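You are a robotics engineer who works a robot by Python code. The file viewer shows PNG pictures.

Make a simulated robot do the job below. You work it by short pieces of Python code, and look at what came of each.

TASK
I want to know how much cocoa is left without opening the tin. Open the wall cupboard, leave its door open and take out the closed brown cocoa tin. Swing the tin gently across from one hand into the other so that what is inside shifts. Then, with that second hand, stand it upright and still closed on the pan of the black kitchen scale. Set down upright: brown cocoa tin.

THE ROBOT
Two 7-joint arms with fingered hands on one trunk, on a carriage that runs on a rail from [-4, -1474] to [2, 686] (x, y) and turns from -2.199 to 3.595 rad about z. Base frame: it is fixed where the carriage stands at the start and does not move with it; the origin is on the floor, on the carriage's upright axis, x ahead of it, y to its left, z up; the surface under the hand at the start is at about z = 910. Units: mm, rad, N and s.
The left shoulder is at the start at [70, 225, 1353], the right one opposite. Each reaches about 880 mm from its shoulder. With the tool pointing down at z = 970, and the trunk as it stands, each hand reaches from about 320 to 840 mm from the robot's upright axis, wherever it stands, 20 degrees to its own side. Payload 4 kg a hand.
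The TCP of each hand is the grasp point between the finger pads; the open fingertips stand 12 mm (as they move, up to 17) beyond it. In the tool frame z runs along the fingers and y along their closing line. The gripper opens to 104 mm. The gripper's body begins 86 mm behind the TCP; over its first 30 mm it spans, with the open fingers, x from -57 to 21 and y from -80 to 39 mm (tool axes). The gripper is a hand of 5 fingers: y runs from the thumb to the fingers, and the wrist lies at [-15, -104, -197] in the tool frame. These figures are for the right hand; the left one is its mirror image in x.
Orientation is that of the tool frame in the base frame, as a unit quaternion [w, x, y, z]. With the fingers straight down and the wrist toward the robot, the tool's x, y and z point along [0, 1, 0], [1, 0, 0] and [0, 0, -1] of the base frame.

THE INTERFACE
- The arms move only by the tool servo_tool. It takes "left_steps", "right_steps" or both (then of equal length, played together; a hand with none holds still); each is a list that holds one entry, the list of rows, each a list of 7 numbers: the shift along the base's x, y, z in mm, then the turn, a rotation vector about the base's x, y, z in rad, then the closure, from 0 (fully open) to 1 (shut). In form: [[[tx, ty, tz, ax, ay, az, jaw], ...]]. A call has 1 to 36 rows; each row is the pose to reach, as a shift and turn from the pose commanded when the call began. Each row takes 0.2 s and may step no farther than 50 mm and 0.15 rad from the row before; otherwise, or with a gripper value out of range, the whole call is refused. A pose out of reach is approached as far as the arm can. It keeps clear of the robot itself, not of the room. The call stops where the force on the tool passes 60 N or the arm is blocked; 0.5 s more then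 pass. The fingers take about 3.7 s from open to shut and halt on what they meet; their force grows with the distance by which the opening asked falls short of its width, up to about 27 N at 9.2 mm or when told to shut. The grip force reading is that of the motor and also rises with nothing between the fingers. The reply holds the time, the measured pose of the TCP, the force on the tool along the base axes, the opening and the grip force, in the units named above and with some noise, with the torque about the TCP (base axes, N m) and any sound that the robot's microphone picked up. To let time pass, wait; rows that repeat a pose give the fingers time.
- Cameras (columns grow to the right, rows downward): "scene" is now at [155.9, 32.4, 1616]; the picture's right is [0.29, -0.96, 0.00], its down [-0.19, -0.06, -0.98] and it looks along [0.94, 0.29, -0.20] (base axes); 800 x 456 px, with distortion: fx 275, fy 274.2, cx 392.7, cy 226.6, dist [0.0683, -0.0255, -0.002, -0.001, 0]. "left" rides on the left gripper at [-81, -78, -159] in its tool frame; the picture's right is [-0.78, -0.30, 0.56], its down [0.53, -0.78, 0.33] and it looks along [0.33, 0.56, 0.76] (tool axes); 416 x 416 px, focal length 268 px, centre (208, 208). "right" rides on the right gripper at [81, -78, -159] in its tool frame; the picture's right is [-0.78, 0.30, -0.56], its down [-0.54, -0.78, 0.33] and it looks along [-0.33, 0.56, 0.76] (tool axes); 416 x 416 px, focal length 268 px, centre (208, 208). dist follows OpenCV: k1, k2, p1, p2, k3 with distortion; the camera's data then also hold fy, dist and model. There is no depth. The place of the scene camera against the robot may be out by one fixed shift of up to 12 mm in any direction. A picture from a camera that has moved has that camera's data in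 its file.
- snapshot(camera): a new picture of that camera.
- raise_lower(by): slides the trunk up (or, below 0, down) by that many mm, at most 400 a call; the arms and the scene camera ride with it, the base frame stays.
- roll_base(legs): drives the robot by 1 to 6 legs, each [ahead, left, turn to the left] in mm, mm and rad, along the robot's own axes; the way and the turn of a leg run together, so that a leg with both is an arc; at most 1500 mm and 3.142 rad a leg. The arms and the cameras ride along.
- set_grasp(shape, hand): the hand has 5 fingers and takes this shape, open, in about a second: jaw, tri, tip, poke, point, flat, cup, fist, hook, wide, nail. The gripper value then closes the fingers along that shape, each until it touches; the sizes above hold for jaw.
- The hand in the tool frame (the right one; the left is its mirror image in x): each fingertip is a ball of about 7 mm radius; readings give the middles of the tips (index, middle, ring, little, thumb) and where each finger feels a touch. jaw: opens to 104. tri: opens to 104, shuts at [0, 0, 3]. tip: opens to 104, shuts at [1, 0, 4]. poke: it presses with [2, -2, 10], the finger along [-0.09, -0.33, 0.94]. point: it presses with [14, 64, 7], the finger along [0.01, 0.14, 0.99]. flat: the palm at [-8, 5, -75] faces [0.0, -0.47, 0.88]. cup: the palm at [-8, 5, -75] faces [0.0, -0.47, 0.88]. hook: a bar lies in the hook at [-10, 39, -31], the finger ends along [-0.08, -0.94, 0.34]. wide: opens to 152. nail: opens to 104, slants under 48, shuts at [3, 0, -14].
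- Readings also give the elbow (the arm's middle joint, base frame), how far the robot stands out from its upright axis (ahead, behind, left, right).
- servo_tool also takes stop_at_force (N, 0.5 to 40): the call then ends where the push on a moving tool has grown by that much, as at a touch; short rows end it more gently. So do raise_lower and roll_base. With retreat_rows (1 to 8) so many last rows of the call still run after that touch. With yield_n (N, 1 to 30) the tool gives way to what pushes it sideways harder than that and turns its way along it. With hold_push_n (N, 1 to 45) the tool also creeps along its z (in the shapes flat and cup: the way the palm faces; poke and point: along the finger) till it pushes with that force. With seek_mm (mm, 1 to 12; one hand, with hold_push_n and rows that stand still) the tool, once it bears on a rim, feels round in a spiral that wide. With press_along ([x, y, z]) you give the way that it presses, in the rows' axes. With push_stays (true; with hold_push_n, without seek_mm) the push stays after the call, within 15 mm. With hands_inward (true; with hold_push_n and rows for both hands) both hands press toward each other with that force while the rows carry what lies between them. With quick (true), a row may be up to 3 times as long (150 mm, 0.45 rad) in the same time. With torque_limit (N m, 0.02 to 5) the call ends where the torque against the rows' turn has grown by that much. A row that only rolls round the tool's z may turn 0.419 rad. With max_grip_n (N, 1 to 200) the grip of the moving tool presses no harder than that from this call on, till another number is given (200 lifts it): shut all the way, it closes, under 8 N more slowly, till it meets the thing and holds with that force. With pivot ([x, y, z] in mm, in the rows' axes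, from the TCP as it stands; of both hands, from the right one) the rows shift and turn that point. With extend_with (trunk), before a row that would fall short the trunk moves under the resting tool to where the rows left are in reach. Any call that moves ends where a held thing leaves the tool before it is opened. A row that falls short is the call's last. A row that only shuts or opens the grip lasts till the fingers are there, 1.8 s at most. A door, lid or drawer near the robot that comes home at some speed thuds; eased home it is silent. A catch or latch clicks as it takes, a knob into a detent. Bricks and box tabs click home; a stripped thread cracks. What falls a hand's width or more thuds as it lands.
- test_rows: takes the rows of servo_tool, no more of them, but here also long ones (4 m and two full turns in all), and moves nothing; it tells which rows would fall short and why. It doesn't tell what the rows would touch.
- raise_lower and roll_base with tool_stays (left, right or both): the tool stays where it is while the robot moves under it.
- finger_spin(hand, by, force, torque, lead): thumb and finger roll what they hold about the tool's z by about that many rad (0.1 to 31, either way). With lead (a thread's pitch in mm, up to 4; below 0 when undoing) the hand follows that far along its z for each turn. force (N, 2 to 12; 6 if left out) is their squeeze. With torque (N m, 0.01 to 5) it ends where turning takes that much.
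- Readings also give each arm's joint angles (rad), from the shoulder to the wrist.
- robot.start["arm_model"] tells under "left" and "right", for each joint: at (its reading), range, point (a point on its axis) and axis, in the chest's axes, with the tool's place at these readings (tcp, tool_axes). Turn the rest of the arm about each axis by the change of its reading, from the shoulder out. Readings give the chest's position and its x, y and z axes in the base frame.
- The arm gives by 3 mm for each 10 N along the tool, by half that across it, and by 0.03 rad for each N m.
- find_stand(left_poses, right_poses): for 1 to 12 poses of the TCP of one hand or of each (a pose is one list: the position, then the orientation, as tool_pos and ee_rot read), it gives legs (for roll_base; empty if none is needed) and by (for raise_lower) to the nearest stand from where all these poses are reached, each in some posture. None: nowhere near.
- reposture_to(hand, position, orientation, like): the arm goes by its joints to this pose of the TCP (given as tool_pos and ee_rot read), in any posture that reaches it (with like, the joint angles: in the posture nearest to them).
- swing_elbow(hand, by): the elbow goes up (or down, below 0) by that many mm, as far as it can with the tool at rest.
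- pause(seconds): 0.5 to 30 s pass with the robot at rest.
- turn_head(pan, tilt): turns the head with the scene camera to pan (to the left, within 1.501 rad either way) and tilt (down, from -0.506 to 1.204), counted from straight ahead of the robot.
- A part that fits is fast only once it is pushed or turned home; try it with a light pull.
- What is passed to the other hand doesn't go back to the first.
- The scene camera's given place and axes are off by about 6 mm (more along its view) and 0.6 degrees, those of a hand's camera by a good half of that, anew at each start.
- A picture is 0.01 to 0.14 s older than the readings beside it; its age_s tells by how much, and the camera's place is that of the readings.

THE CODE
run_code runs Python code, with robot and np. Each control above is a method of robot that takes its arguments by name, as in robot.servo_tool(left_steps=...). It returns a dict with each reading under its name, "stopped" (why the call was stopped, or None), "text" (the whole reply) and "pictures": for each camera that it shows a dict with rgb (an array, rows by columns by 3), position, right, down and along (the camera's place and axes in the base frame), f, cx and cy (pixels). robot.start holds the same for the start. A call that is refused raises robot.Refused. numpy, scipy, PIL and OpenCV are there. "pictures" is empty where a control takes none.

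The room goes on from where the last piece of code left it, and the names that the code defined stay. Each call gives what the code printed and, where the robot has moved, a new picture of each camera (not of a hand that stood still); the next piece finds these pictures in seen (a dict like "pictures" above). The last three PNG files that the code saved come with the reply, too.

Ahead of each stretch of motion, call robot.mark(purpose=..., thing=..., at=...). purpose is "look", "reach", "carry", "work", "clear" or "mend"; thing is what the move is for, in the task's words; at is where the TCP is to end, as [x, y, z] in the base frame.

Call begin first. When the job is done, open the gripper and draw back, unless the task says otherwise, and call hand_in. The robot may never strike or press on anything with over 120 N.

Request:
begin()

```text
The code runs in /workdir/runs/start0.
t: 0.0
left_tool_pos: [415.5, 176.0, 1722.9]
left_ee_rot: [0.001, 0.708, 0.707, 0.0]
left_force: [-0.2, 0.0, -0.3]
left_wrist_torque: [-0.01, 0.03, 0.01]
left_gripper_width: 103.7
left_finger_force: 0.1
left_shape: jaw
left_fingertips: [[-6.4, 57.3, 3.1], [10.9, 58.8, 4.3], [27.2, 60.2, -0.1], [43.1, 56.7, -18.8], [0.0, -58.7, 2.5]]
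left_joint angles: [2.754, 0.361, -1.607, 0.859, 1.869, -2.011, 0.557]
left_elbow: [192.6, 323.8, 1652.9]
right_tool_pos: [499.3, -149.5, 1654.3]
right_ee_rot: [-0.001, 0.708, 0.706, 0.0]
right_force: [-0.9, 0.0, 0.1]
right_wrist_torque: [-0.01, -0.03, 0.01]
right_gripper_width: 103.6
right_finger_force: 0.1
right_shape: jaw
right_fingertips: [[5.5, 57.7, 3.4], [-11.2, 59.3, 4.1], [-27.7, 59.0, -0.3], [-43.3, 56.7, -18.8], [-0.6, -58.8, 1.8]]
right_joint angles: [2.407, 0.36, -1.229, 1.005, 1.504, -2.011, 0.663]
right_elbow: [282.1, -326.8, 1599.5]
trunk travel left (down, up): [-848.0, 92.0]
robot x, y, heading: [4.6, -2.8, -0.002]
stands out: [575.0, 228.0, 907.0, 1694.0]
chest position: [0.2, 0.1, 1352.9]
chest axes: [[1.0, 0.0, 0.0], [0.0, 1.0, 0.0], [0.0, 0.0, 1.0]]
head pan, tilt: [0.297, 0.199]
at 0 s; pictures: scene, right, left
```

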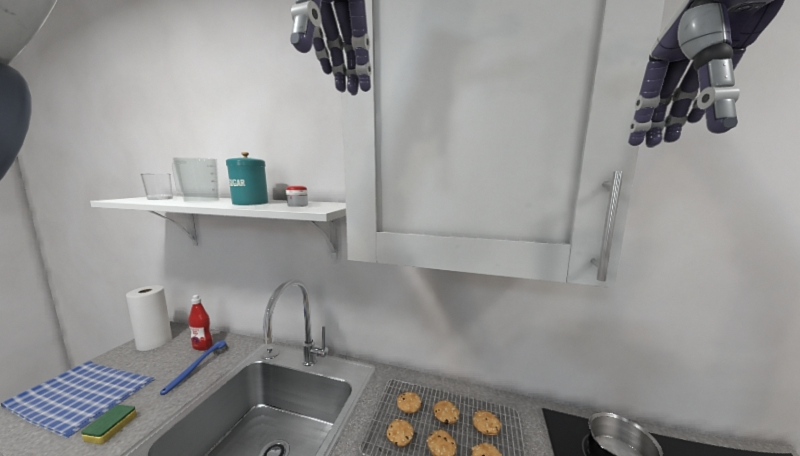

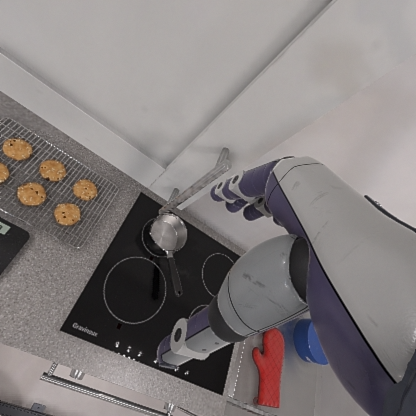

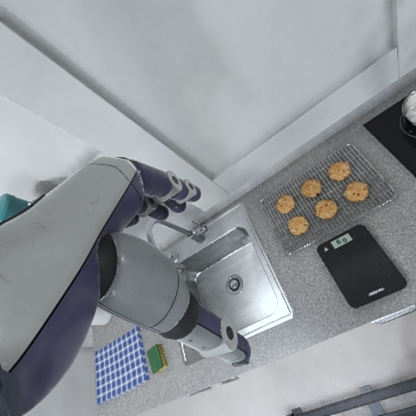

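```python
import numpy as np, cv2, json
from PIL import Image
S=robot.start
print(S.keys())
for k,v in S.items():
    if k not in('pictures','text'): print(k,v)
for c,p in S['pictures'].items():
    print(c,{k:(v if k!='rgb' else v.shape) for k,v in p.items()})
    Image.fromarray(p['rgb']).resize((p['rgb'].shape[1]*2,p['rgb'].shape[0]*2),Image.LANCZOS).save(f's0_{c}.png')
```

```text
dict_keys(['stopped', 'text', 't', 'left_tool_pos', 'left_ee_rot', 'left_force', 'left_wrist_torque', 'left_gripper_width', 'left_finger_force', 'left_shape', 'left_fingertips', 'left_joint angles', 'left_elbow', 'right_tool_pos', 'right_ee_rot', 'right_force', 'right_wrist_torque', 'right_gripper_width', 'right_finger_force', 'right_shape', 'right_fingertips', 'right_joint angles', 'right_elbow', 'trunk travel left (down, up)', 'robot x, y, heading', 'stands out', 'chest position', 'chest axes', 'head pan, tilt', 'pictures', 'arm_model'])
stopped None
t 0.0
left_tool_pos [415.5, 176.0, 1722.9]
left_ee_rot [0.001, 0.708, 0.707, 0.0]
left_force [-0.2, 0.0, -0.3]
left_wrist_torque [-0.01, 0.03, 0.01]
left_gripper_width 103.7
left_finger_force 0.1
left_shape jaw
left_fingertips [[-6.4, 57.3, 3.1], [10.9, 58.8, 4.3], [27.2, 60.2, -0.1], [43.1, 56.7, -18.8], [0.0, -58.7, 2.5]]
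left_joint angles [2.754, 0.361, -1.607, 0.859, 1.869, -2.011, 0.557]
left_elbow [192.6, 323.8, 1652.9]
right_tool_pos [499.3, -149.5, 1654.3]
right_ee_rot [-0.001, 0.708, 0.706, 0.0]
right_force [-0.9, 0.0, 0.1]
right_wrist_torque [-0.01, -0.03, 0.01]
right_gripper_width 103.6
right_finger_force 0.1
right_shape jaw
right_fingertips [[5.5, 57.7, 3.4], [-11.2, 59.3, 4.1], [-27.7, 59.0, -0.3], [-43.3, 56.7, -18.8], [-0.6, -58.8, 1.8]]
right_joint angles [2.407, 0.36, -1.229, 1.005, 1.504, -2.011, 0.663]
right_elbow [282.1, -326.8, 1599.5]
trunk travel left (down, up) [-848.0, 92.0]
robot x, y, heading [4.6, -2.8, -0.002]
stands out [575.0, 228.0, 907.0, 1694.0]
chest position [0.2, 0.1, 1352.9]
chest axes [[1.0, 0.0, 0.0], [0.0, 1.0, 0.0], [0.0, 0.0, 1.0]]
head pan, tilt [0.297, 0.199]
arm_model {'left': {'at': [2.75413, 0.36163, -1.60815, 0.85957, 1.86925, -2.0101, 0.55676], 'range': [[-1.15192, 2.96706], [-0.40143, 2.56563], [-2.56563, 2.56563], [0.03491, 2.51327], [-2.86234, 2.86234], [-2.00713, 2.00713], [-3.00197, 3.00197]], 'point': [[69.9, 155.0, 0.0], [69.9, 225.0, 0.0], [106.0, 261.1, 88.3], [193.5, 326.6, 300.7], [233.3, 295.3, 391.9], [311.2, 191.5, 566.6], [344.3, 191.4, 522.7]], 'axis': [[0.0, -1.0, 0.0], [-0.9259, 0.0, 0.3778], [-0.3534, -0.3538, -0.866], [0.9203, 0.0349, -0.3897], [-0.358, 0.4771, -0.8026], [-0.4216, -0.8496, -0.317], [-0.6018, 0.0006, 0.7986]], 'slides': [False, False, False, False, False, False, False], 'tcp': [415.6, 176.3, 369.4], 'tool_axes': [[-0.0006, 1.0, -0.0013], [1.0, 0.0006, 0.0], [0.0, -0.0013, -1.0]]}, 'right': {'at': [2.40611, 0.35989, -1.22924, 1.00479, 1.5043, -2.0101, 0.66253], 'range': [[-1.15192, 2.96706], [-0.40143, 2.56563], [-2.56563, 2.56563], [0.03491, 2.51327], [-2.86234, 2.86234], [-2.00713, 2.00713], [-3.00197, 3.00197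]], 'point': [[69.9, -155.0, 0.0], [69.9, -225.0, 0.0], [134.0, -260.9, 70.8], [282.9, -327.1, 245.4], [326.0, -285.6, 330.9], [394.6, -164.8, 498.3], [427.7, -164.7, 454.4]], 'axis': [[0.0, -1.0, 0.0], [0.7416, 0.0, -0.6709], [0.6279, -0.3522, 0.6941], [-0.7779, -0.3134, 0.5446], [0.315, 0.5554, 0.7696], [0.4908, -0.7894, 0.3688], [0.6012, 0.0005, -0.7991]], 'slides': [False, False, False, False, False, False, False], 'tcp': [498.9, -149.6, 301.0], 'tool_axes': [[0.0009, 1.0, 0.0013], [1.0, -0.0009, -0.0007], [-0.0007, 0.0013, -1.0]]}}
scene {'position': array([ 155.9,   32.4, 1616. ]), 'right': array([ 0.2925, -0.9563,  0.    ]), 'down': array([-0.1896, -0.058 , -0.9801]), 'along': array([ 0.9373,  0.2867, -0.1983]), 'f': 275.0, 'cx': 392.7, 'cy': 226.6, 'fy': 274.2, 'dist': array([ 0.0683, -0.0255, -0.002 , -0.001 ,  0.    ]), 'model': 'radial', 'age_s': 0.12, 'rgb': (456, 800, 3)}
right {'position': array([ 420.9,  -66.6, 1815.9]), 'right': array([ 0.2953, -0.7774,  0.5554]), 'down': array([-0.7781, -0.5331, -0.3323]), 'along': array([ 0.5545, -0.334 , -0.7622]), 'f': 268.5, 'cx': 208.0, 'cy': 208.0, 'age_s': 0.114, 'rgb': (416, 416, 3)}
left {'position': array([ 337.8,   93.8, 1882. ]), 'right': array([-0.2958, -0.7765, -0.5564]), 'down': array([-0.7767,  0.5345, -0.3332]), 'along': array([ 0.5562,  0.3335, -0.7612]), 'f': 268.5, 'cx': 208.0, 'cy': 208.0, 'age_s': 0.11, 'rgb': (416, 416, 3)}
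at 0 s; pictures: s0_scene.png, s0_right.png, s0_left.png
```

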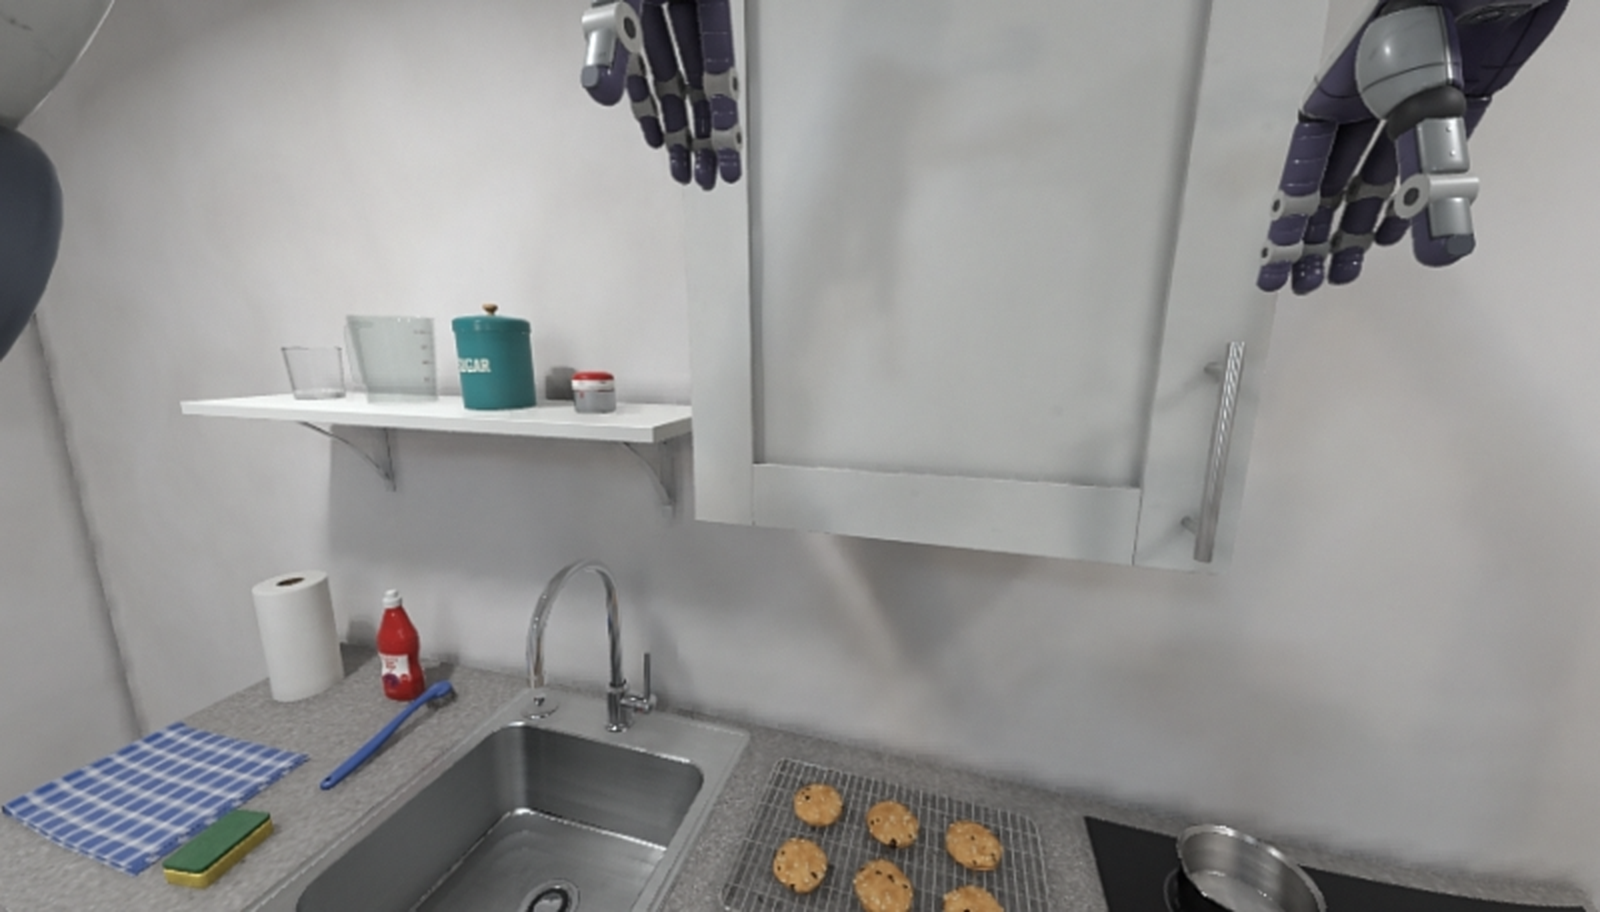

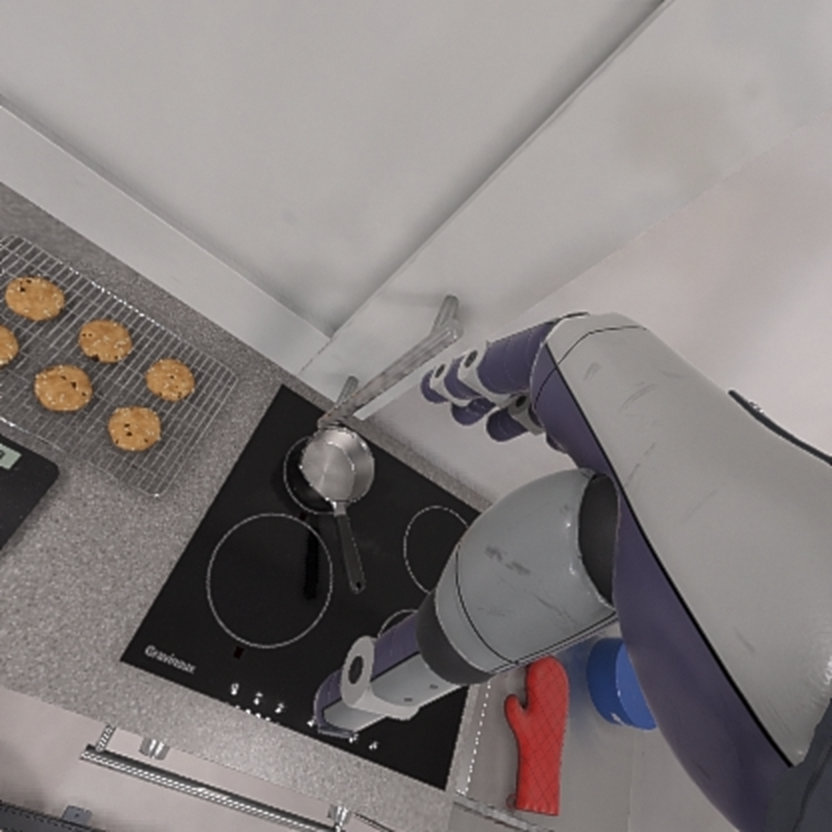

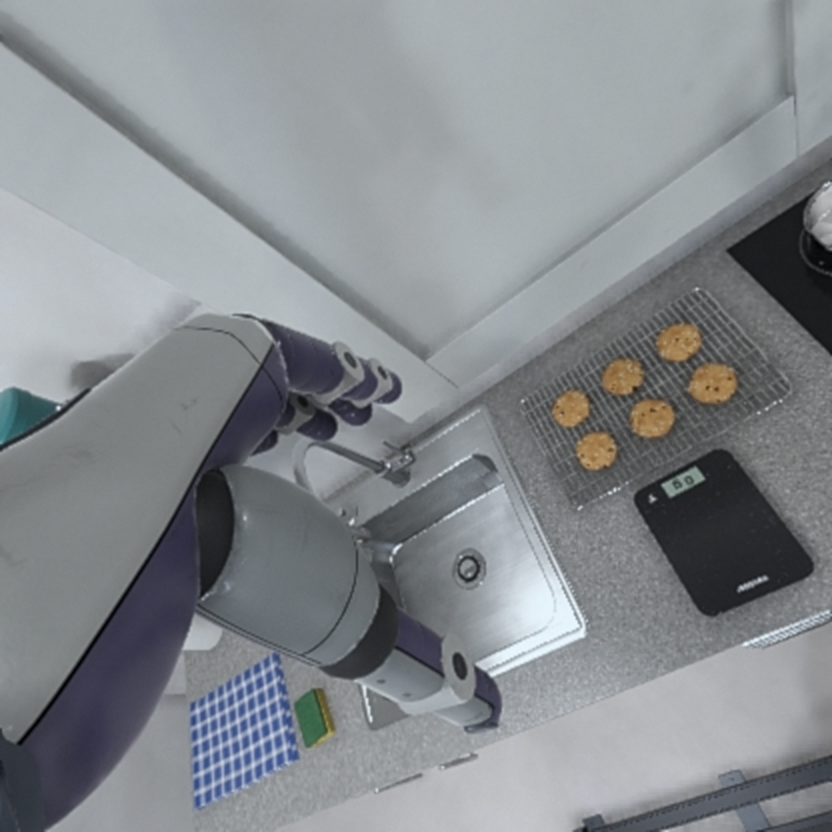

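```python
from scipy.spatial.transform import Rotation as Rot, Slerp
from PIL import ImageDraw
np.set_printoptions(precision=3,suppress=True,linewidth=160)
def Kof(p): return np.array([[p['f'],0,p['cx']],[0,p.get('fy',p['f']),p['cy']],[0,0,1.]])
def Dof(p): return np.array(p.get('dist',np.zeros(5)),float)
def Rof(p): return np.array([p['right'],p['down'],p['along']],float)
def ray(p,u,v):
    x=cv2.undistortPointsIter(np.array([[[u,v]]],float),Kof(p),Dof(p),None,None,(3,100,1e-10))[0,0]
    d=Rof(p).T@np.array([x[0],x[1],1]); return np.array(p['position'],float),d/np.linalg.norm(d)
def proj(p,P):
    P=np.atleast_2d(np.array(P,float)); C=(P-p['position'])@Rof(p).T
    return cv2.projectPoints(C,np.zeros(3),np.zeros(3),Kof(p),Dof(p))[0][:,0]
def tri(*obs):
    A=np.zeros((3,3));b=np.zeros(3);rs=[ray(*o) for o in obs]
    for o,d in rs:
        M=np.eye(3)-np.outer(d,d);A+=M;b+=M@o
    P=np.linalg.solve(A,b)
    return P,[round(float(np.linalg.norm(np.cross(P-o,d))),1) for o,d in rs]
def hit(p,u,v,ax,val):
    o,d=ray(p,u,v); return o+d*(val-o[ax])/d[ax]
def crop(p,box,s,name,pts=None,step=10,enh=False):
    x0,y0,x1,y1=box
    a=p['rgb'][y0:y1,x0:x1]
    if enh:
        lo,hi=np.percentile(a,[1,99.5]) if enh is True else enh
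        a=np.clip((a.astype(float)-lo)/(hi-lo)*255,0,255).astype(np.uint8)
    im=Image.fromarray(a).resize((a.shape[1]*s,a.shape[0]*s),Image.BICUBIC)
    d=ImageDraw.Draw(im)
    for x in range((x0//step+1)*step,x1,step):
        X=(x-x0+.5)*s; d.line([X,0,X,8],fill='red'); d.text((X+2,8),str(x),fill='red')
        for y in range((y0//step+1)*step,y1,step):
            Y=(y-y0+.5)*s; d.ellipse([X-1,Y-1,X+1,Y+1],fill='red')
    for y in range((y0//step+1)*step,y1,step):
        Y=(y-y0+.5)*s; d.line([0,Y,8,Y],fill='red'); d.text((10,Y-5),str(y),fill='red')
    if pts is not None:
        for u,v in pts:
            X=(u-x0+.5)*s;Y=(v-y0+.5)*s; d.ellipse([X-2,Y-2,X+2,Y+2],fill='lime')
    im.save(name); return im
P0=S['pictures']
crop(P0['scene'],(555,160,655,295),8,'a.png',enh=True)
crop(P0['right'],(135,130,255,230),8,'b.png',enh=True)
crop(P0['left'],(300,210,416,320),8,'c.png')
```

```text
at 0 s; pictures: a.png, b.png, c.png
```

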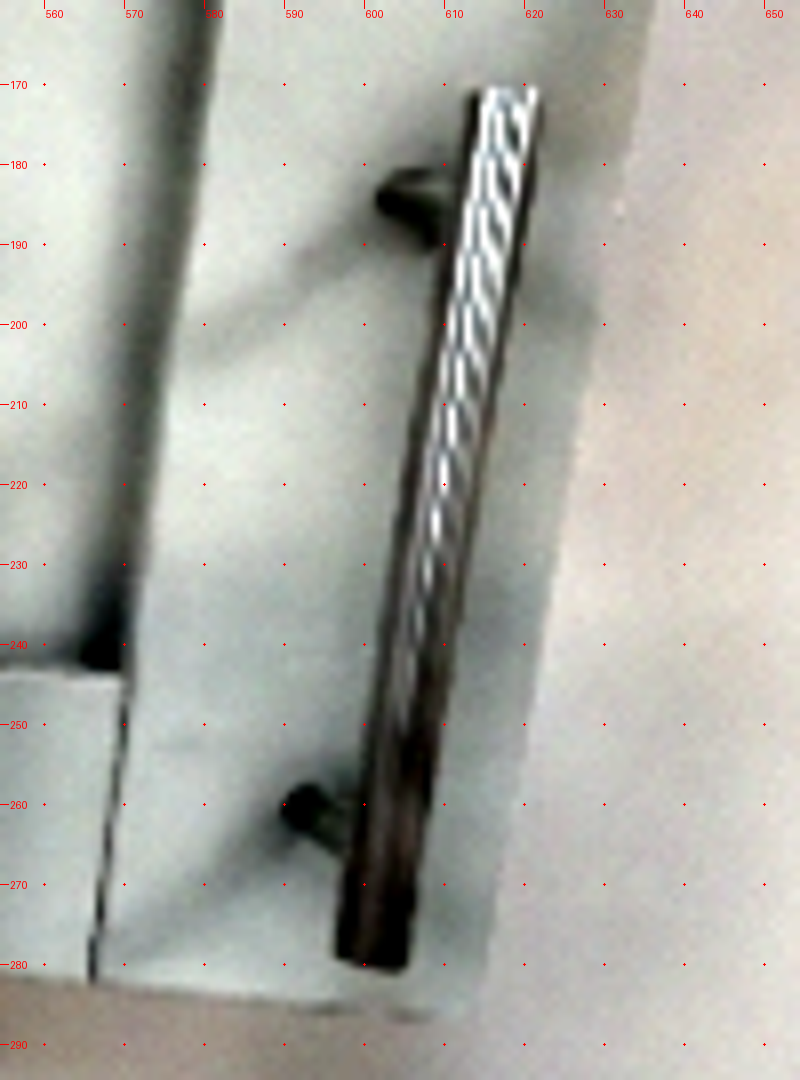

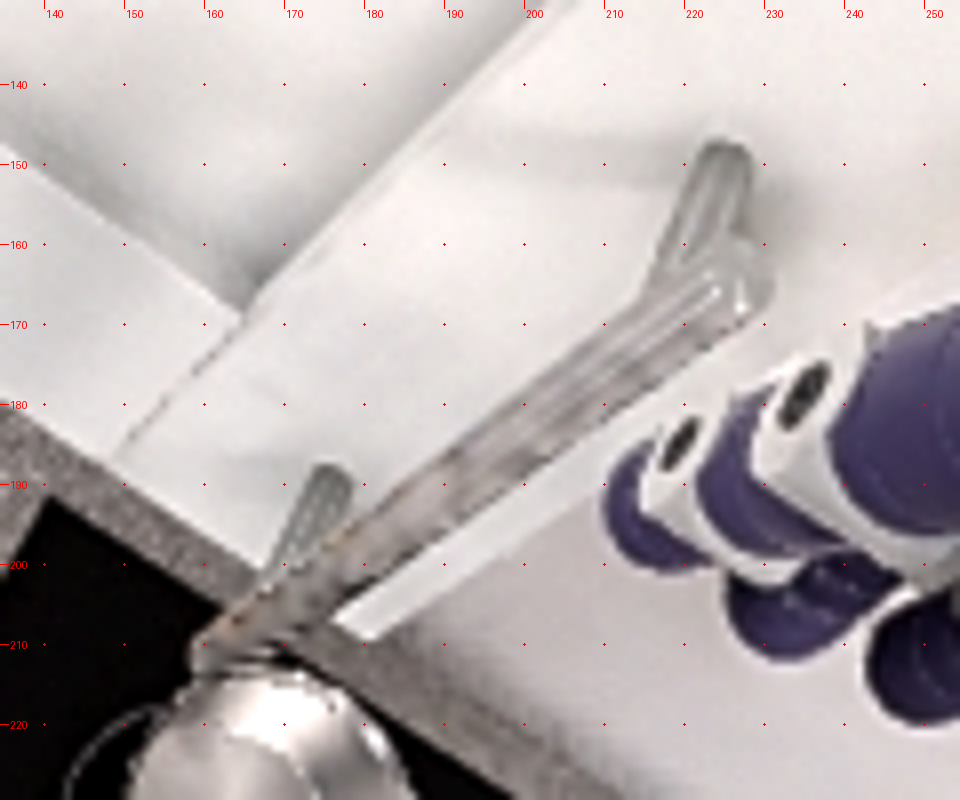

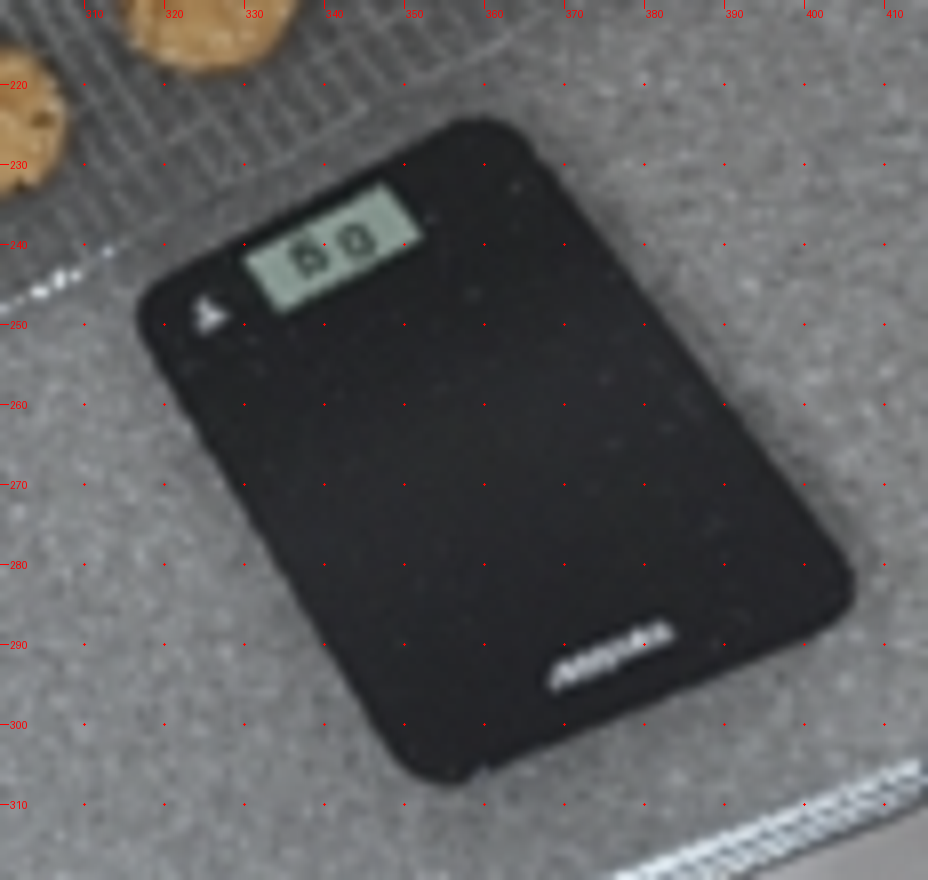

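```python
sc,rc,lc=P0['scene'],P0['right'],P0['left']
print('bar top',tri((sc,617.5,170.5),(rc,226,164.5)))
print('bar bot',tri((sc,601,279),(rc,162,211)))
print('post top',tri((sc,604.5,183.5),(rc,225,149.5)))
print('post bot',tri((sc,592.5,260),(rc,175.5,189.5)))
print('inner corner R',tri((sc,570,243.5),(rc,165,168.7),(lc,397,47.5)))
print('door BR',tri((sc,614,287),(rc,180.8,209.5)))
print('joint bottom R',tri((sc,566,282.5),(rc,148,187.5),(lc,399,78)))
print('inner corner L',tri((sc,376.5,231.5),(lc,212.5,180)))
print('joint bottom L',tri((sc,376.5,262.5),(lc,229,194)))
print('door BL',tri((sc,347.5,259.5),(lc,204,211)))
print('hob corner',tri((sc,542,407.5),(rc,140.5,191.5),(lc,363,125)))
print('cookie',tri((sc,409,402),(lc,285,204)))
for uv in [(315,247),(362,221.5),(409,285),(352,310),(341,240.5)]: print(hit(lc,*uv,2,930))
print('counter edge',hit(lc,250,370,2,910),hit(lc,415,306,2,910),hit(rc,0,343,2,910))
print('wall',hit(sc,542,402,2,910),hit(sc,380,364,2,910))
```

```text
bar top (array([ 632.77 , -153.142, 1613.991]), [3.8, 3.8])
bar bot (array([ 629.689, -151.584, 1454.056]), [2.0, 2.0])
post top (array([ 673.427, -154.216, 1594.19 ]), [3.0, 3.0])
post bot (array([ 665.484, -150.804, 1472.412]), [2.5, 2.5])
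inner corner R (array([ 665.814, -118.008, 1498.108]), [3.2, 1.0, 2.8])
door BR (array([ 666.474, -185.228, 1430.211]), [2.9, 2.9])
joint bottom R (array([ 665.653, -119.676, 1430.451]), [3.4, 0.6, 3.1])
inner corner L (array([ 672.158,  229.37 , 1494.318]), [4.1, 4.1])
joint bottom L (array([ 669.885,  230.221, 1428.173]), [5.0, 5.0])
door BL (array([ 670.745,  298.464, 1428.283]), [6.1, 6.1])
hob corner (array([ 934.517, -171.37 ,  952.793]), [0.6, 3.3, 2.9])
cookie (array([821.855, 192.133, 966.355]), [4.7, 4.7])
[638.266 187.671 930.   ]
[639.337  20.047 930.   ]
[421.557  23.139 930.   ]
[420.063 190.192 930.   ]
[616.79  105.787 930.   ]
counter edge [376.064 588.964 910.   ] [370.896  41.89  910.   ] [377.265 -66.472 910.   ]
wall [1006.744 -189.353  910.   ] [1013.564  343.707  910.   ]
at 0 s; pictures: none, as the robot has not moved
```

```python
def q2R(q): return Rot.from_quat([q[1],q[2],q[3],q[0]]).as_matrix()
def R2q(R):
    q=Rot.from_matrix(R).as_quat(); return [float(q[3]),float(q[0]),float(q[1]),float(q[2])]
def pose(s,h): return np.array(s[h+'_tool_pos'],float),q2R(s[h+'_ee_rot'])
def tips(s,h):
    p,R=pose(s,h); return p+np.array(s[h+'_fingertips'])@R.T
a=crop(sc,(620,80,750,160),8,'a.png',pts=proj(sc,tips(S,'right')))
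b=crop(sc,(280,20,385,105),8,'b.png',pts=proj(sc,tips(S,'left')))
c1=crop(rc,(200,170,280,230),8,'c1.png',pts=proj(rc,tips(S,'right')))
c2=crop(lc,(135,170,215,230),8,'c2.png',pts=proj(lc,tips(S,'left')))
im=Image.new('RGB',(1280,480));im.paste(c1,(0,0));im.paste(c2,(640,0));a.save('a.png');b.save('b.png');im.save('c.png')
print(proj(sc,tips(S,'right')),proj(sc,tips(S,'left')),proj(rc,tips(S,'right')),proj(lc,tips(S,'left')))
```

```text
[[649.571 136.566]
 [667.59  136.677]
 [687.856 131.705]
 [711.921 112.186]
 [748.324 116.46 ]] [[358.447  75.849]
 [345.126  78.838]
 [332.766  76.217]
 [317.872  58.232]
 [285.111  23.769]] [[218.406 196.528]
 [233.046 205.972]
 [250.072 214.64 ]
 [277.767 219.677]
 [174.864 345.305]] [[197.768 195.56 ]
 [182.776 205.795]
 [165.297 212.879]
 [137.104 219.146]
 [242.086 346.499]]
at 0 s; pictures: a.png, b.png, c.png
```

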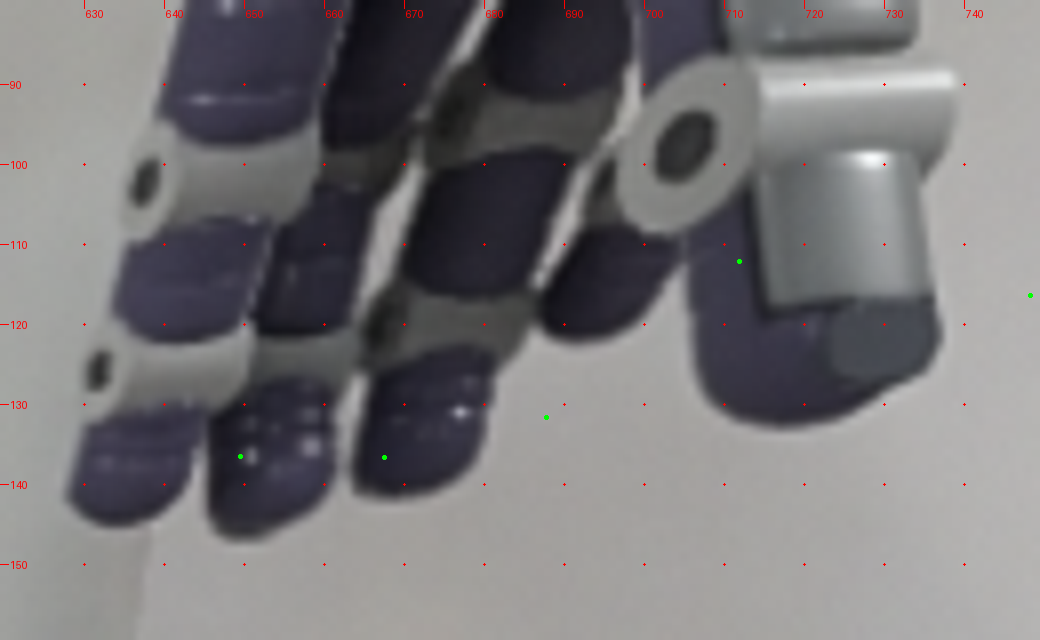

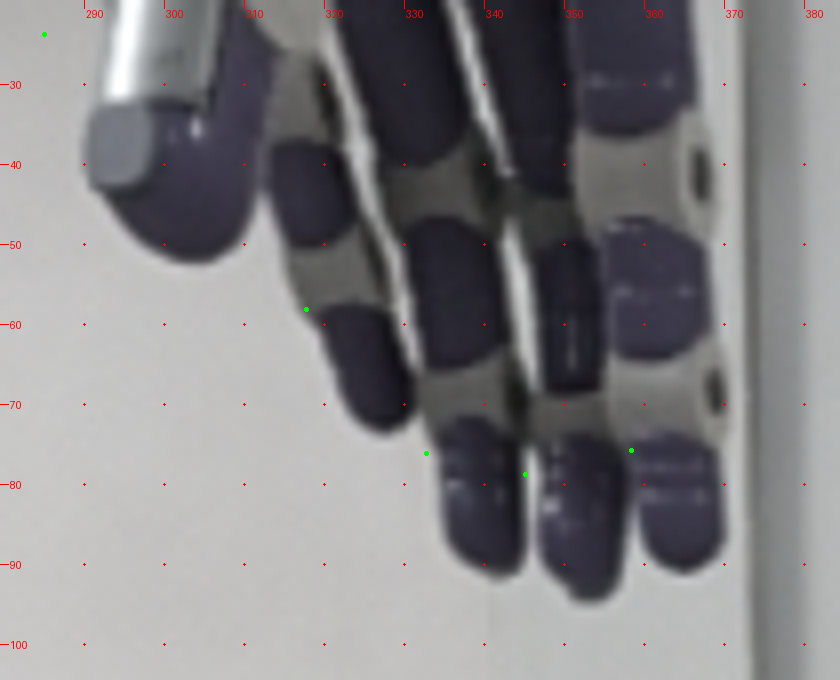

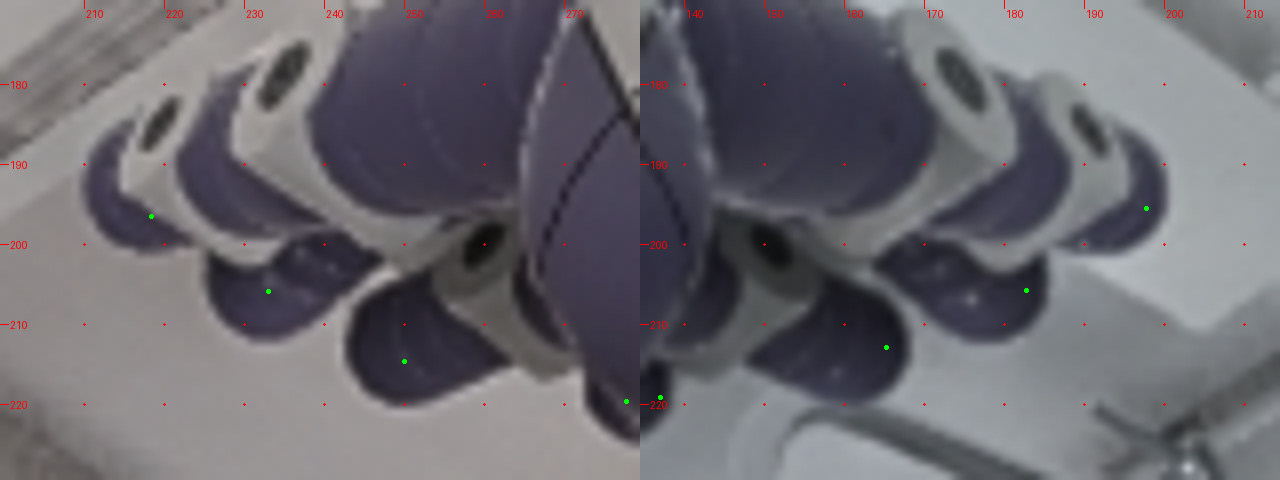

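```python
from scipy.optimize import least_squares
def corr(p,c):
    # c: shift(3) and rotvec(3) in camera axes
    R=Rof(p); q=dict(p); q['position']=np.array(p['position'])+R.T@c[:3]
    R2=Rot.from_rotvec(c[3:6]).as_matrix().T@R
    q['right'],q['down'],q['along']=R2; return q
tr,tl=tips(S,'right'),tips(S,'left')
known=[('scene',tr[0],(636,138),1.5),('scene',tr[1],(652.5,139.5),1.5),('scene',tr[2],(671,134.5),1.5),('scene',tr[3],(694,115),2),('scene',tr[4],(720,121),3),
('scene',tl[0],(364.5,85),1.5),('scene',tl[1],(352.5,88.5),1.5),('scene',tl[2],(340.5,85.5),1.5),('scene',tl[3],(326.5,68),2),('scene',tl[4],(301,42),3),
('right',tr[0],(217.5,194),2),('right',tr[1],(232.5,205),2),('right',tr[2],(250,213),2),
('left',tl[0],(193,194),2),('left',tl[1],(178,205),2),('left',tl[2],(160.5,212.7),2)]
pts={'bar top':[('scene',617.5,170.5),('right',226,164.5)],'bar bot':[('scene',601,279),('right',162,211)],
'post top':[('scene',604.5,183.5),('right',225,149.5)],'post bot':[('scene',592.5,260),('right',175.5,189.5)],
'icR':[('scene',570,243.5),('right',165,168.7),('left',397,47.5)],'BR':[('scene',614,287),('right',180.8,209.5)],
'jR':[('scene',566,282.5),('right',148,187.5),('left',399,78)],'icL':[('scene',376.5,231.5),('left',212.5,180)],
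'jL':[('scene',376.5,262.5),('left',229,194)],'BL':[('scene',347.5,259.5),('left',204,211)],
'hob':[('scene',542,407.5),('right',140.5,191.5),('left',363,125)],'ck1':[('scene',409,402),('left',285,204)],
'ck2':[('scene',446,412),('left',311,188),('right',52,170)][:2],'ck3':[('scene',486.5,422.5),('left',339,171),('right',85,189.5)]}
pts['ck2'].append(('right',52,170)); pts['ck1'].append(('right',17,149))
names=list(pts);cams=['scene','right','left']
X0=np.concatenate([np.zeros(18)]+[tri(*[(P0[c],u,v) for c,u,v in pts[n]])[0] for n in names])
def res(x):
    C={c:corr(P0[c],x[6*i:6*i+6]) for i,c in enumerate(cams)}
    r=list(x[:6]/[8,8,12,.01,.01,.01])+list(x[6:12]/[2.5,2.5,4,.006,.006,.006])+list(x[12:18]/[2.5,2.5,4,.006,.006,.006])
    for c,P,uv,s in known: r+=list((proj(C[c],P)[0]-uv)/s)
    for i,n in enumerate(names):
        for c,u,v in pts[n]: r+=list((proj(C[c],x[18+3*i:21+3*i])[0]-(u,v))/0.8)
    return np.array(r)
f=least_squares(res,X0,x_scale='jac')
print(f.cost,f.x[:18].reshape(3,6))
CAL={c:f.x[6*i:6*i+6] for i,c in enumerate(cams)}
for i,n in enumerate(names): print(n,f.x[18+3*i:21+3*i])
def cal(pics): return {c:corr(p,CAL[c]) for c,p in pics.items()}
C0=cal(P0)
```

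```text
7.749063223699211 [[ -4.288   3.638 -23.217   0.003  -0.003   0.006]
 [  0.369   0.751   2.36   -0.005   0.002  -0.002]
 [  3.373   0.146   3.603  -0.001  -0.001  -0.002]]
bar top [ 629.226 -158.407 1613.946]
bar bot [ 631.379 -158.944 1445.981]
post top [ 670.076 -159.354 1593.676]
post bot [ 666.886 -157.464 1465.992]
icR [ 668.89  -122.612 1491.535]
BR [ 669.09  -193.267 1421.12 ]
jR [ 670.377 -125.047 1420.485]
icL [ 669.275  232.054 1492.642]
jL [ 669.979  234.376 1422.891]
BL [ 669.578  303.57  1423.797]
hob [ 953.954 -179.581  917.351]
ck1 [836.682 199.935 933.398]
ck2 [837.378  90.689 930.858]
ck3 [838.576 -20.006 929.2  ]
at 0 s; pictures: none, as the robot has not moved
```

```python
AM=S['arm_model']
def Rz(a): return Rot.from_rotvec([0,0,a]).as_matrix()
def rod(ax,a):
    K=np.array([[0,-ax[2],ax[1]],[ax[2],0,-ax[0]],[-ax[1],ax[0],0]]); return np.eye(3)+np.sin(a)*K+(1-np.cos(a))*K@K
MM={h:dict(at=np.array(AM[h]['at']),pt=np.array(AM[h]['point']),ax=np.array([np.array(a)/np.linalg.norm(a) for a in AM[h]['axis']]),tcp=np.array(AM[h]['tcp']),R=np.array(AM[h]['tool_axes']).T,rg=np.array(AM[h]['range'])) for h in AM}
def fk(h,q):
    m=MM[h];R=np.eye(3);t=np.zeros(3);P=[]
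    for i in range(7):
        P.append(R@m['pt'][i]+t)
        Ri=rod(m['ax'][i],q[i]-m['at'][i]); t=t+R@(m['pt'][i]-Ri@m['pt'][i]); R=R@Ri
    return R@m['tcp']+t,R@m['R'],np.array(P)
def chest(y,hd,z=1352.9): return np.array([0,y,z]),Rz(hd)
def chest_of(s): return np.array(s['chest position'],float),np.array(s['chest axes'],float).T
def fkw(h,q,ch):
    p,R,P=fk(h,q); return ch[0]+ch[1]@p,ch[1]@R,ch[0]+P@ch[1].T
def ik(h,p,R,ch,q0,w=2.0,qn=None,wn=0):
    pl=ch[1].T@(np.array(p)-ch[0]);Rl=ch[1].T@R;rg=MM[h]['rg']
    q0=np.clip(q0,rg[:,0]+1e-3,rg[:,1]-1e-3)
    def r(q):
        a,b,_=fk(h,q); e=[a-pl,200*Rot.from_matrix(b@Rl.T).as_rotvec(),w*(q-q0)]
        if qn is not None:e.append(wn*(q-qn))
        return np.concatenate(e)
    s=least_squares(r,q0,bounds=(rg[:,0],rg[:,1]))
    return s.x,float(np.linalg.norm(s.fun[:6]))
D=np.pi/180
def side(h,yaw,pitch=0,roll=0):
    # thumb-side-up hand; tool z at yaw (deg), pitched up by pitch, rolled about tool z
    z=np.array([np.cos(yaw*D)*np.cos(pitch*D),np.sin(yaw*D)*np.cos(pitch*D),np.sin(pitch*D)])
    l=np.array([-np.sin(yaw*D),np.cos(yaw*D),0]); y=l if h=='left' else -l
    return np.array([np.cross(y,z),y,z]).T@Rz(roll*D)
for h in('left','right'):
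    print(h,fk(h,np.zeros(7)))
    print(fk(h,[0,0,0,np.pi/2,0,0,0])[:2])
    sg=1 if h=='left' else -1
    print(ik(h,[550,sg*200,1150],side(h,-sg*37),chest(0,0),np.array([.3,.3,0,1.5,0,0,0])))
```

```text
left (array([  34.64 ,  210.064, -880.372]), array([[-0.   ,  0.799, -0.602],
       [ 1.   ,  0.   , -0.   ],
       [ 0.   , -0.602, -0.799]]), array([[  69.9  ,  155.   ,    0.   ],
       [  69.9  ,  225.   ,    0.   ],
       [  69.84 ,  225.015, -101.997],
       [  89.866,  224.999, -340.029],
       [  69.882,  225.013, -442.409],
       [  69.912,  225.056, -660.04 ],
       [  69.963,  225.012, -715.02 ]]))
(array([ 630.209,  210.049, -395.257]), array([[ 0.   ,  0.602,  0.799],
       [ 1.   ,  0.   , -0.   ],
       [-0.   ,  0.799, -0.602]]))
(array([-0.126, -0.311,  0.227,  2.187,  0.521, -0.552,  0.836]), 0.03911006515308881)
right (array([  34.597, -210.125, -880.357]), array([[-0.   ,  0.799, -0.602],
       [ 1.   ,  0.   , -0.   ],
       [-0.   , -0.602, -0.799]]), array([[  69.9  , -155.   ,    0.   ],
       [  69.9  , -225.   ,    0.   ],
       [  69.873, -224.966, -102.031],
       [  89.884, -224.987, -340.019],
       [  69.919, -225.025, -442.447],
       [  69.86 , -225.093, -659.982],
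       [  69.95 , -225.075, -714.962]]))
(array([ 630.22 , -210.051, -395.306]), array([[-0.   ,  0.602,  0.799],
       [ 1.   ,  0.   , -0.   ],
       [-0.   ,  0.799, -0.602]]))
(array([-0.127, -0.311,  0.227,  2.187,  0.521, -0.552,  0.836]), 0.03911937362387452)
at 0 s; pictures: none, as the robot has not moved
```

```python
HG=np.array([680.,301,1535]);BAR=np.array([630.5,-158.5,1535])
def door_pose(th,yaw,pitch=0,deep=7,hg=None,bar=None):
    hg=HG if hg is None else hg; bar=BAR if bar is None else bar
    R=side('left',yaw,pitch); return hg+Rz(-th*D)@(bar-hg)+deep*R[:,2],R
qn=np.array([.8,.4,-.4,1.6,.5,-.5,.8])
import time
def evalstand(y,hd,z,a0,a1,pitch,show=False):
    ch=chest(y,hd*D,z);q=qn.copy();Q=[];E=[]
    for th in np.linspace(0,90,7):
        p,R=door_pose(th,a0+(a1-a0)*th/90,pitch)
        q,e=ik('left',p,R,ch,q,w=1,qn=qn,wn=np.array([1,2,1,.5,.2,1,.2]));Q.append(q);E.append(e)
        if show: print(th,q,round(e,1),fkw('left',q,ch)[2][[3,5]].round().tolist())
    Q=np.array(Q);return max(E),Q[:,3].min(),Q[:,3].max(),abs(Q[:,5]).max(),Q[:,1].min()
for y,hd in[(-300,0),(-400,0),(-450,0),(-300,20),(-400,20),(-300,35),(-400,35)]:
    for z in(1353,1440):
        print(y,hd,z,np.array(evalstand(y,hd,z,15,-42,10)))
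```

```text
-300 0 1353 [78.258  1.594  2.513  2.007 -0.401]
-300 0 1440 [132.725   1.664   2.513   2.007  -0.401]
-400 0 1353 [36.829  1.06   2.513  2.007 -0.272]
-400 0 1440 [75.589  1.147  2.513  2.007  0.014]
-450 0 1353 [30.185  0.65   2.513  2.007  0.085]
-450 0 1440 [75.433  0.779  2.513  1.905  0.1  ]
-300 20 1353 [48.316  1.225  2.513  2.007 -0.401]
-300 20 1440 [93.722  1.304  2.513  2.007 -0.382]
-400 20 1353 [19.402  1.139  2.513  1.876 -0.233]
-400 20 1440 [52.924  1.222  2.513  1.653 -0.205]
-300 35 1353 [26.977  1.137  2.513  2.007 -0.401]
-300 35 1440 [46.149  1.21   2.513  1.914 -0.401]
-400 35 1353 [ 0.051  1.033  2.443  1.749 -0.401]
-400 35 1440 [ 9.637  1.121  2.513  1.628 -0.401]
at 0 s; pictures: none, as the robot has not moved
```

```python
for y,hd in[(-450,25),(-500,25),(-520,20),(-450,35),(-400,45),(-350,55)]:
    for z in(1290,1353):
        print(y,hd,z,np.array(evalstand(y,hd,z,12,-38,12)))
evalstand(-470,30,1353,12,-38,12,True)
evalstand(-450,30,1300,12,-38,12,True)
```

```text
-450 25 1290 [ 0.038  0.752  2.341  1.758 -0.224]
-450 25 1353 [ 0.03   0.895  2.462  1.672 -0.21 ]
-500 25 1290 [10.065  0.124  2.234  1.638 -0.149]
-500 25 1353 [ 0.425  0.202  2.346  1.545 -0.137]
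-520 20 1290 [20.983  0.123  2.248  1.649 -0.051]
-520 20 1353 [11.227  0.125  2.36   1.544 -0.041]
-450 35 1290 [ 0.047  0.615  2.247  1.643 -0.384]
-450 35 1353 [ 0.036  0.783  2.36   1.574 -0.367]
-400 45 1290 [21.455  0.87   2.221  1.663 -0.401]
-400 45 1353 [19.104  0.997  2.331  1.668 -0.401]
-350 55 1290 [82.812  1.005  2.17   1.62  -0.401]
-350 55 1353 [82.795  1.119  2.276  1.655 -0.401]
0.0 [ 1.266 -0.255 -0.7    1.333 -0.771 -1.407  2.522] 0.0 [[270.0, -168.0, 1270.0], [473.0, -299.0, 1481.0]]
15.0 [ 1.144  0.021 -0.677  1.927 -0.504 -1.555  2.319] 0.0 [[225.0, -87.0, 1226.0], [337.0, -246.0, 1481.0]]
30.0 [ 1.038  0.298 -0.426  2.296 -0.106 -1.573  2.202] 0.0 [[154.0, -15.0, 1202.0], [217.0, -161.0, 1481.0]]
45.0 [ 0.847  0.536  0.075  2.37   0.48  -1.404  2.03 ] 0.0 [[61.0, 27.0, 1175.0], [118.0, -49.0, 1481.0]]
60.0 [ 0.74   0.627  0.486  2.104  1.027 -1.288  1.639] 0.0 [[13.0, 37.0, 1166.0], [49.0, 83.0, 1481.0]]
75.0 [ 0.854  0.749  0.564  1.589  1.386 -1.315  1.21 ] 0.0 [[-4.0, 64.0, 1207.0], [13.0, 230.0, 1481.0]]
90.0 [ 1.384  0.896  0.272  0.662  1.545 -1.446  0.656] 0.0 [[-6.0, 97.0, 1333.0], [12.0, 381.0, 1481.0]]
0.0 [ 1.418 -0.299 -0.698  1.238 -0.7   -1.454  2.507] 0.0 [[281.0, -158.0, 1266.0], [473.0, -299.0, 1481.0]]
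15.0 [ 1.309 -0.025 -0.682  1.848 -0.441 -1.637  2.308] 0.0 [[246.0, -72.0, 1227.0], [337.0, -246.0, 1481.0]]
30.0 [ 1.237  0.25  -0.46   2.223 -0.063 -1.693  2.201] 0.0 [[187.0, 5.0, 1208.0], [217.0, -161.0, 1481.0]]
45.0 [ 1.088  0.518 -0.023  2.318  0.477 -1.557  2.072] 0.0 [[99.0, 61.0, 1180.0], [118.0, -49.0, 1481.0]]
60.0 [ 0.951  0.649  0.382  2.085  0.971 -1.405  1.738] 0.0 [[39.0, 77.0, 1160.0], [49.0, 83.0, 1481.0]]
75.0 [ 1.019  0.763  0.484  1.598  1.314 -1.373  1.323] 0.0 [[12.0, 96.0, 1190.0], [13.0, 230.0, 1481.0]]
90.0 [ 1.48   0.879  0.238  0.73   1.479 -1.454  0.779] 0.0 [[1.0, 116.0, 1300.0], [12.0, 381.0, 1481.0]]
at 0 s; pictures: none, as the robot has not moved
```

```python
from scipy.interpolate import CubicSpline, PchipInterpolator
from scipy.spatial.transform import RotationSpline
cur=S
def ease(n,a=0.3):
    t=np.linspace(0,1,2001);v=np.minimum(1,np.minimum(t,1-t)/a);v=np.sin(v*np.pi/2)
    s=np.cumsum(v);s=(s-s[0])/(s[-1]-s[0]);return np.interp(np.arange(1,n+1)/n,t,s)
def path(wps,n,ts=None,a=0.3):
    P=np.array([w[0] for w in wps],float);Rs=Rot.from_matrix([w[1] for w in wps]);J=[w[2] for w in wps]
    if ts is None:
        d=[max(np.linalg.norm(P[i+1]-P[i]),333*(Rs[i+1]*Rs[i].inv()).magnitude(),1) for i in range(len(P)-1)]
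        ts=np.r_[0,np.cumsum(d)]/sum(d)
    s=np.clip(ease(n,a),0,1)
    pp=PchipInterpolator(ts,P)(s); rr=(RotationSpline(ts,Rs)(s) if len(P)>2 else Slerp(ts,Rs)(s)).as_matrix()
    return list(zip(pp,rr,np.interp(s,ts,J)))
def rows_of(pl,p0,R0):
    out=[];prev=np.zeros(3)
    for p,R,j in pl:
        rv=Rot.from_matrix(R@R0.T).as_rotvec()
        out.append([*map(float,p-p0),*map(float,rv),float(np.clip(j,0,1))])
    return [out]
def maxstep(rows):
    r=np.vstack([np.zeros(7),rows[0]]);Rr=Rot.from_rotvec(r[:,3:6])
    return np.linalg.norm(np.diff(r[:,:3],axis=0),axis=1).max().round(1),(Rr[1:]*Rr[:-1].inv()).magnitude().max().round(3)
def show(r):
    global cur; cur=r; print(r['text'])
def jaw(w): return 1-w/104
pl,Rl=pose(S,'left');pr,Rr=pose(S,'right')
L=path([(pl,Rl,0),([530,5,1500],side('left',-16,12),jaw(44))],22)
Rp=path([(pr,Rr,0),([500,-330,1240],side('right',25,10),0)],22)
rl,rr=rows_of(L,pl,Rl),rows_of(Rp,pr,Rr)
print(maxstep(rl),maxstep(rr))
print(robot.test_rows(left_steps=rl,right_steps=rr)['text'])
ps=[door_pose(th,12-50*th/90,12) for th in(0,15,30,45,60,75,90)]
print(robot.find_stand(left_poses=[[*map(float,p),*R2q(R)] for p,R in ps])['text'])
for h,PP in(('left',L),('right',Rp)):
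    q=np.array(S[h+'_joint angles'])
    for p,R,j in PP[1::3]+PP[-1:]:
        q,e=ik(h,p,R,chest_of(S),q);print(h,q,round(e,1),fkw(h,q,chest_of(S))[2][[3,5]].round().tolist())
```

```text
(np.float64(17.6), np.float64(0.121)) (np.float64(26.3), np.float64(0.116))
left hand would fall short: row 18, 19, 20, 21, 22 (row 18: joint 6, 7 at its end (1 is at the shoulder); short by 15.0 mm and 0.105 rad; another posture of the arm reaches the last pose; with extend_with the robot looks for a place from which the rows are in reach)
right hand would fall short: row 15, 16, 17, 18, 19, 20, 21, 22 (row 15: joint 4 at its end (1 is at the shoulder); short by 26.0 mm and 0.122 rad; another posture of the arm reaches the last pose; with extend_with the robot looks for a place from which the rows are in reach)
left fingertips at the last pose, as now bent (base frame): [[548.0, 61.0, 1506.0], [553.0, 60.0, 1489.0], [552.0, 61.0, 1472.0], [537.0, 63.0, 1453.0], [516.0, -52.0, 1500.0]]
right fingertips at the last pose, as now bent (base frame): [[526.0, -382.0, 1246.0], [530.0, -381.0, 1230.0], [529.0, -382.0, 1212.0], [514.0, -387.0, 1194.0], [477.0, -276.0, 1240.0]]
legs: [[-0.4, -150.0, 0.0], [0.0, 0.0, -0.524]]
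by: -100.0
left [ 2.751  0.402 -1.598  0.943  1.876 -1.964  0.645] 0.0 [[193.0, 340.0, 1649.0], [308.0, 192.0, 1910.0]]
left [ 2.73   0.557 -1.577  1.284  1.852 -1.755  1.023] 0.0 [[190.0, 388.0, 1627.0], [293.0, 190.0, 1858.0]]
left [ 2.696  0.695 -1.581  1.669  1.686 -1.516  1.535] 0.0 [[188.0, 427.0, 1600.0], [276.0, 174.0, 1776.0]]
left [ 2.636  0.73  -1.607  1.979  1.372 -1.417  2.125] 0.0 [[200.0, 437.0, 1586.0], [268.0, 140.0, 1686.0]]
left [ 2.527  0.622 -1.658  2.174  1.001 -1.549  2.743] 0.0 [[238.0, 407.0, 1587.0], [272.0, 88.0, 1594.0]]
left [ 2.079  0.402 -1.467  2.194  0.499 -2.007  3.002] 1.4 [[349.0, 340.0, 1511.0], [291.0, 25.0, 1510.0]]
left [ 1.761  0.333 -1.406  2.141  0.026 -2.007  3.002] 33.6 [[391.0, 318.0, 1418.0], [327.0, 5.0, 1452.0]]
left [ 1.218 -0.031 -0.99   2.051 -0.735 -2.007  2.379] 0.1 [[392.0, 198.0, 1246.0], [319.0, -43.0, 1444.0]]
right [ 2.377  0.422 -1.212  1.111  1.513 -1.984  0.748] 0.0 [[285.0, -347.0, 1587.0], [390.0, -175.0, 1837.0]]
right [ 2.24   0.683 -1.146  1.53   1.509 -1.834  1.075] 0.0 [[281.0, -425.0, 1530.0], [363.0, -221.0, 1763.0]]
right [ 2.047  1.011 -1.1    1.97   1.409 -1.57   1.434] 0.0 [[240.0, -504.0, 1451.0], [330.0, -271.0, 1651.0]]
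right [ 1.841  1.345 -1.155  2.312  1.143 -1.219  1.819] 0.0 [[159.0, -552.0, 1386.0], [302.0, -305.0, 1530.0]]
right [ 1.632  1.595 -1.385  2.513  0.503 -0.918  2.427] 1.2 [[81.0, -565.0, 1357.0], [285.0, -323.0, 1408.0]]
right [ 2.37   1.737 -2.566  2.513 -0.249 -0.88   3.002] 10.6 [[50.0, -562.0, 1309.0], [278.0, -337.0, 1297.0]]
right [ 2.327  1.968 -2.566  2.491 -0.264 -0.734  3.002] 53.8 [[-7.0, -543.0, 1257.0], [259.0, -363.0, 1266.0]]
right [ 2.325  2.019 -2.566  2.479 -0.257 -0.693  3.002] 63.0 [[-19.0, -536.0, 1247.0], [255.0, -370.0, 1259.0]]
at 0 s; pictures: scene
```

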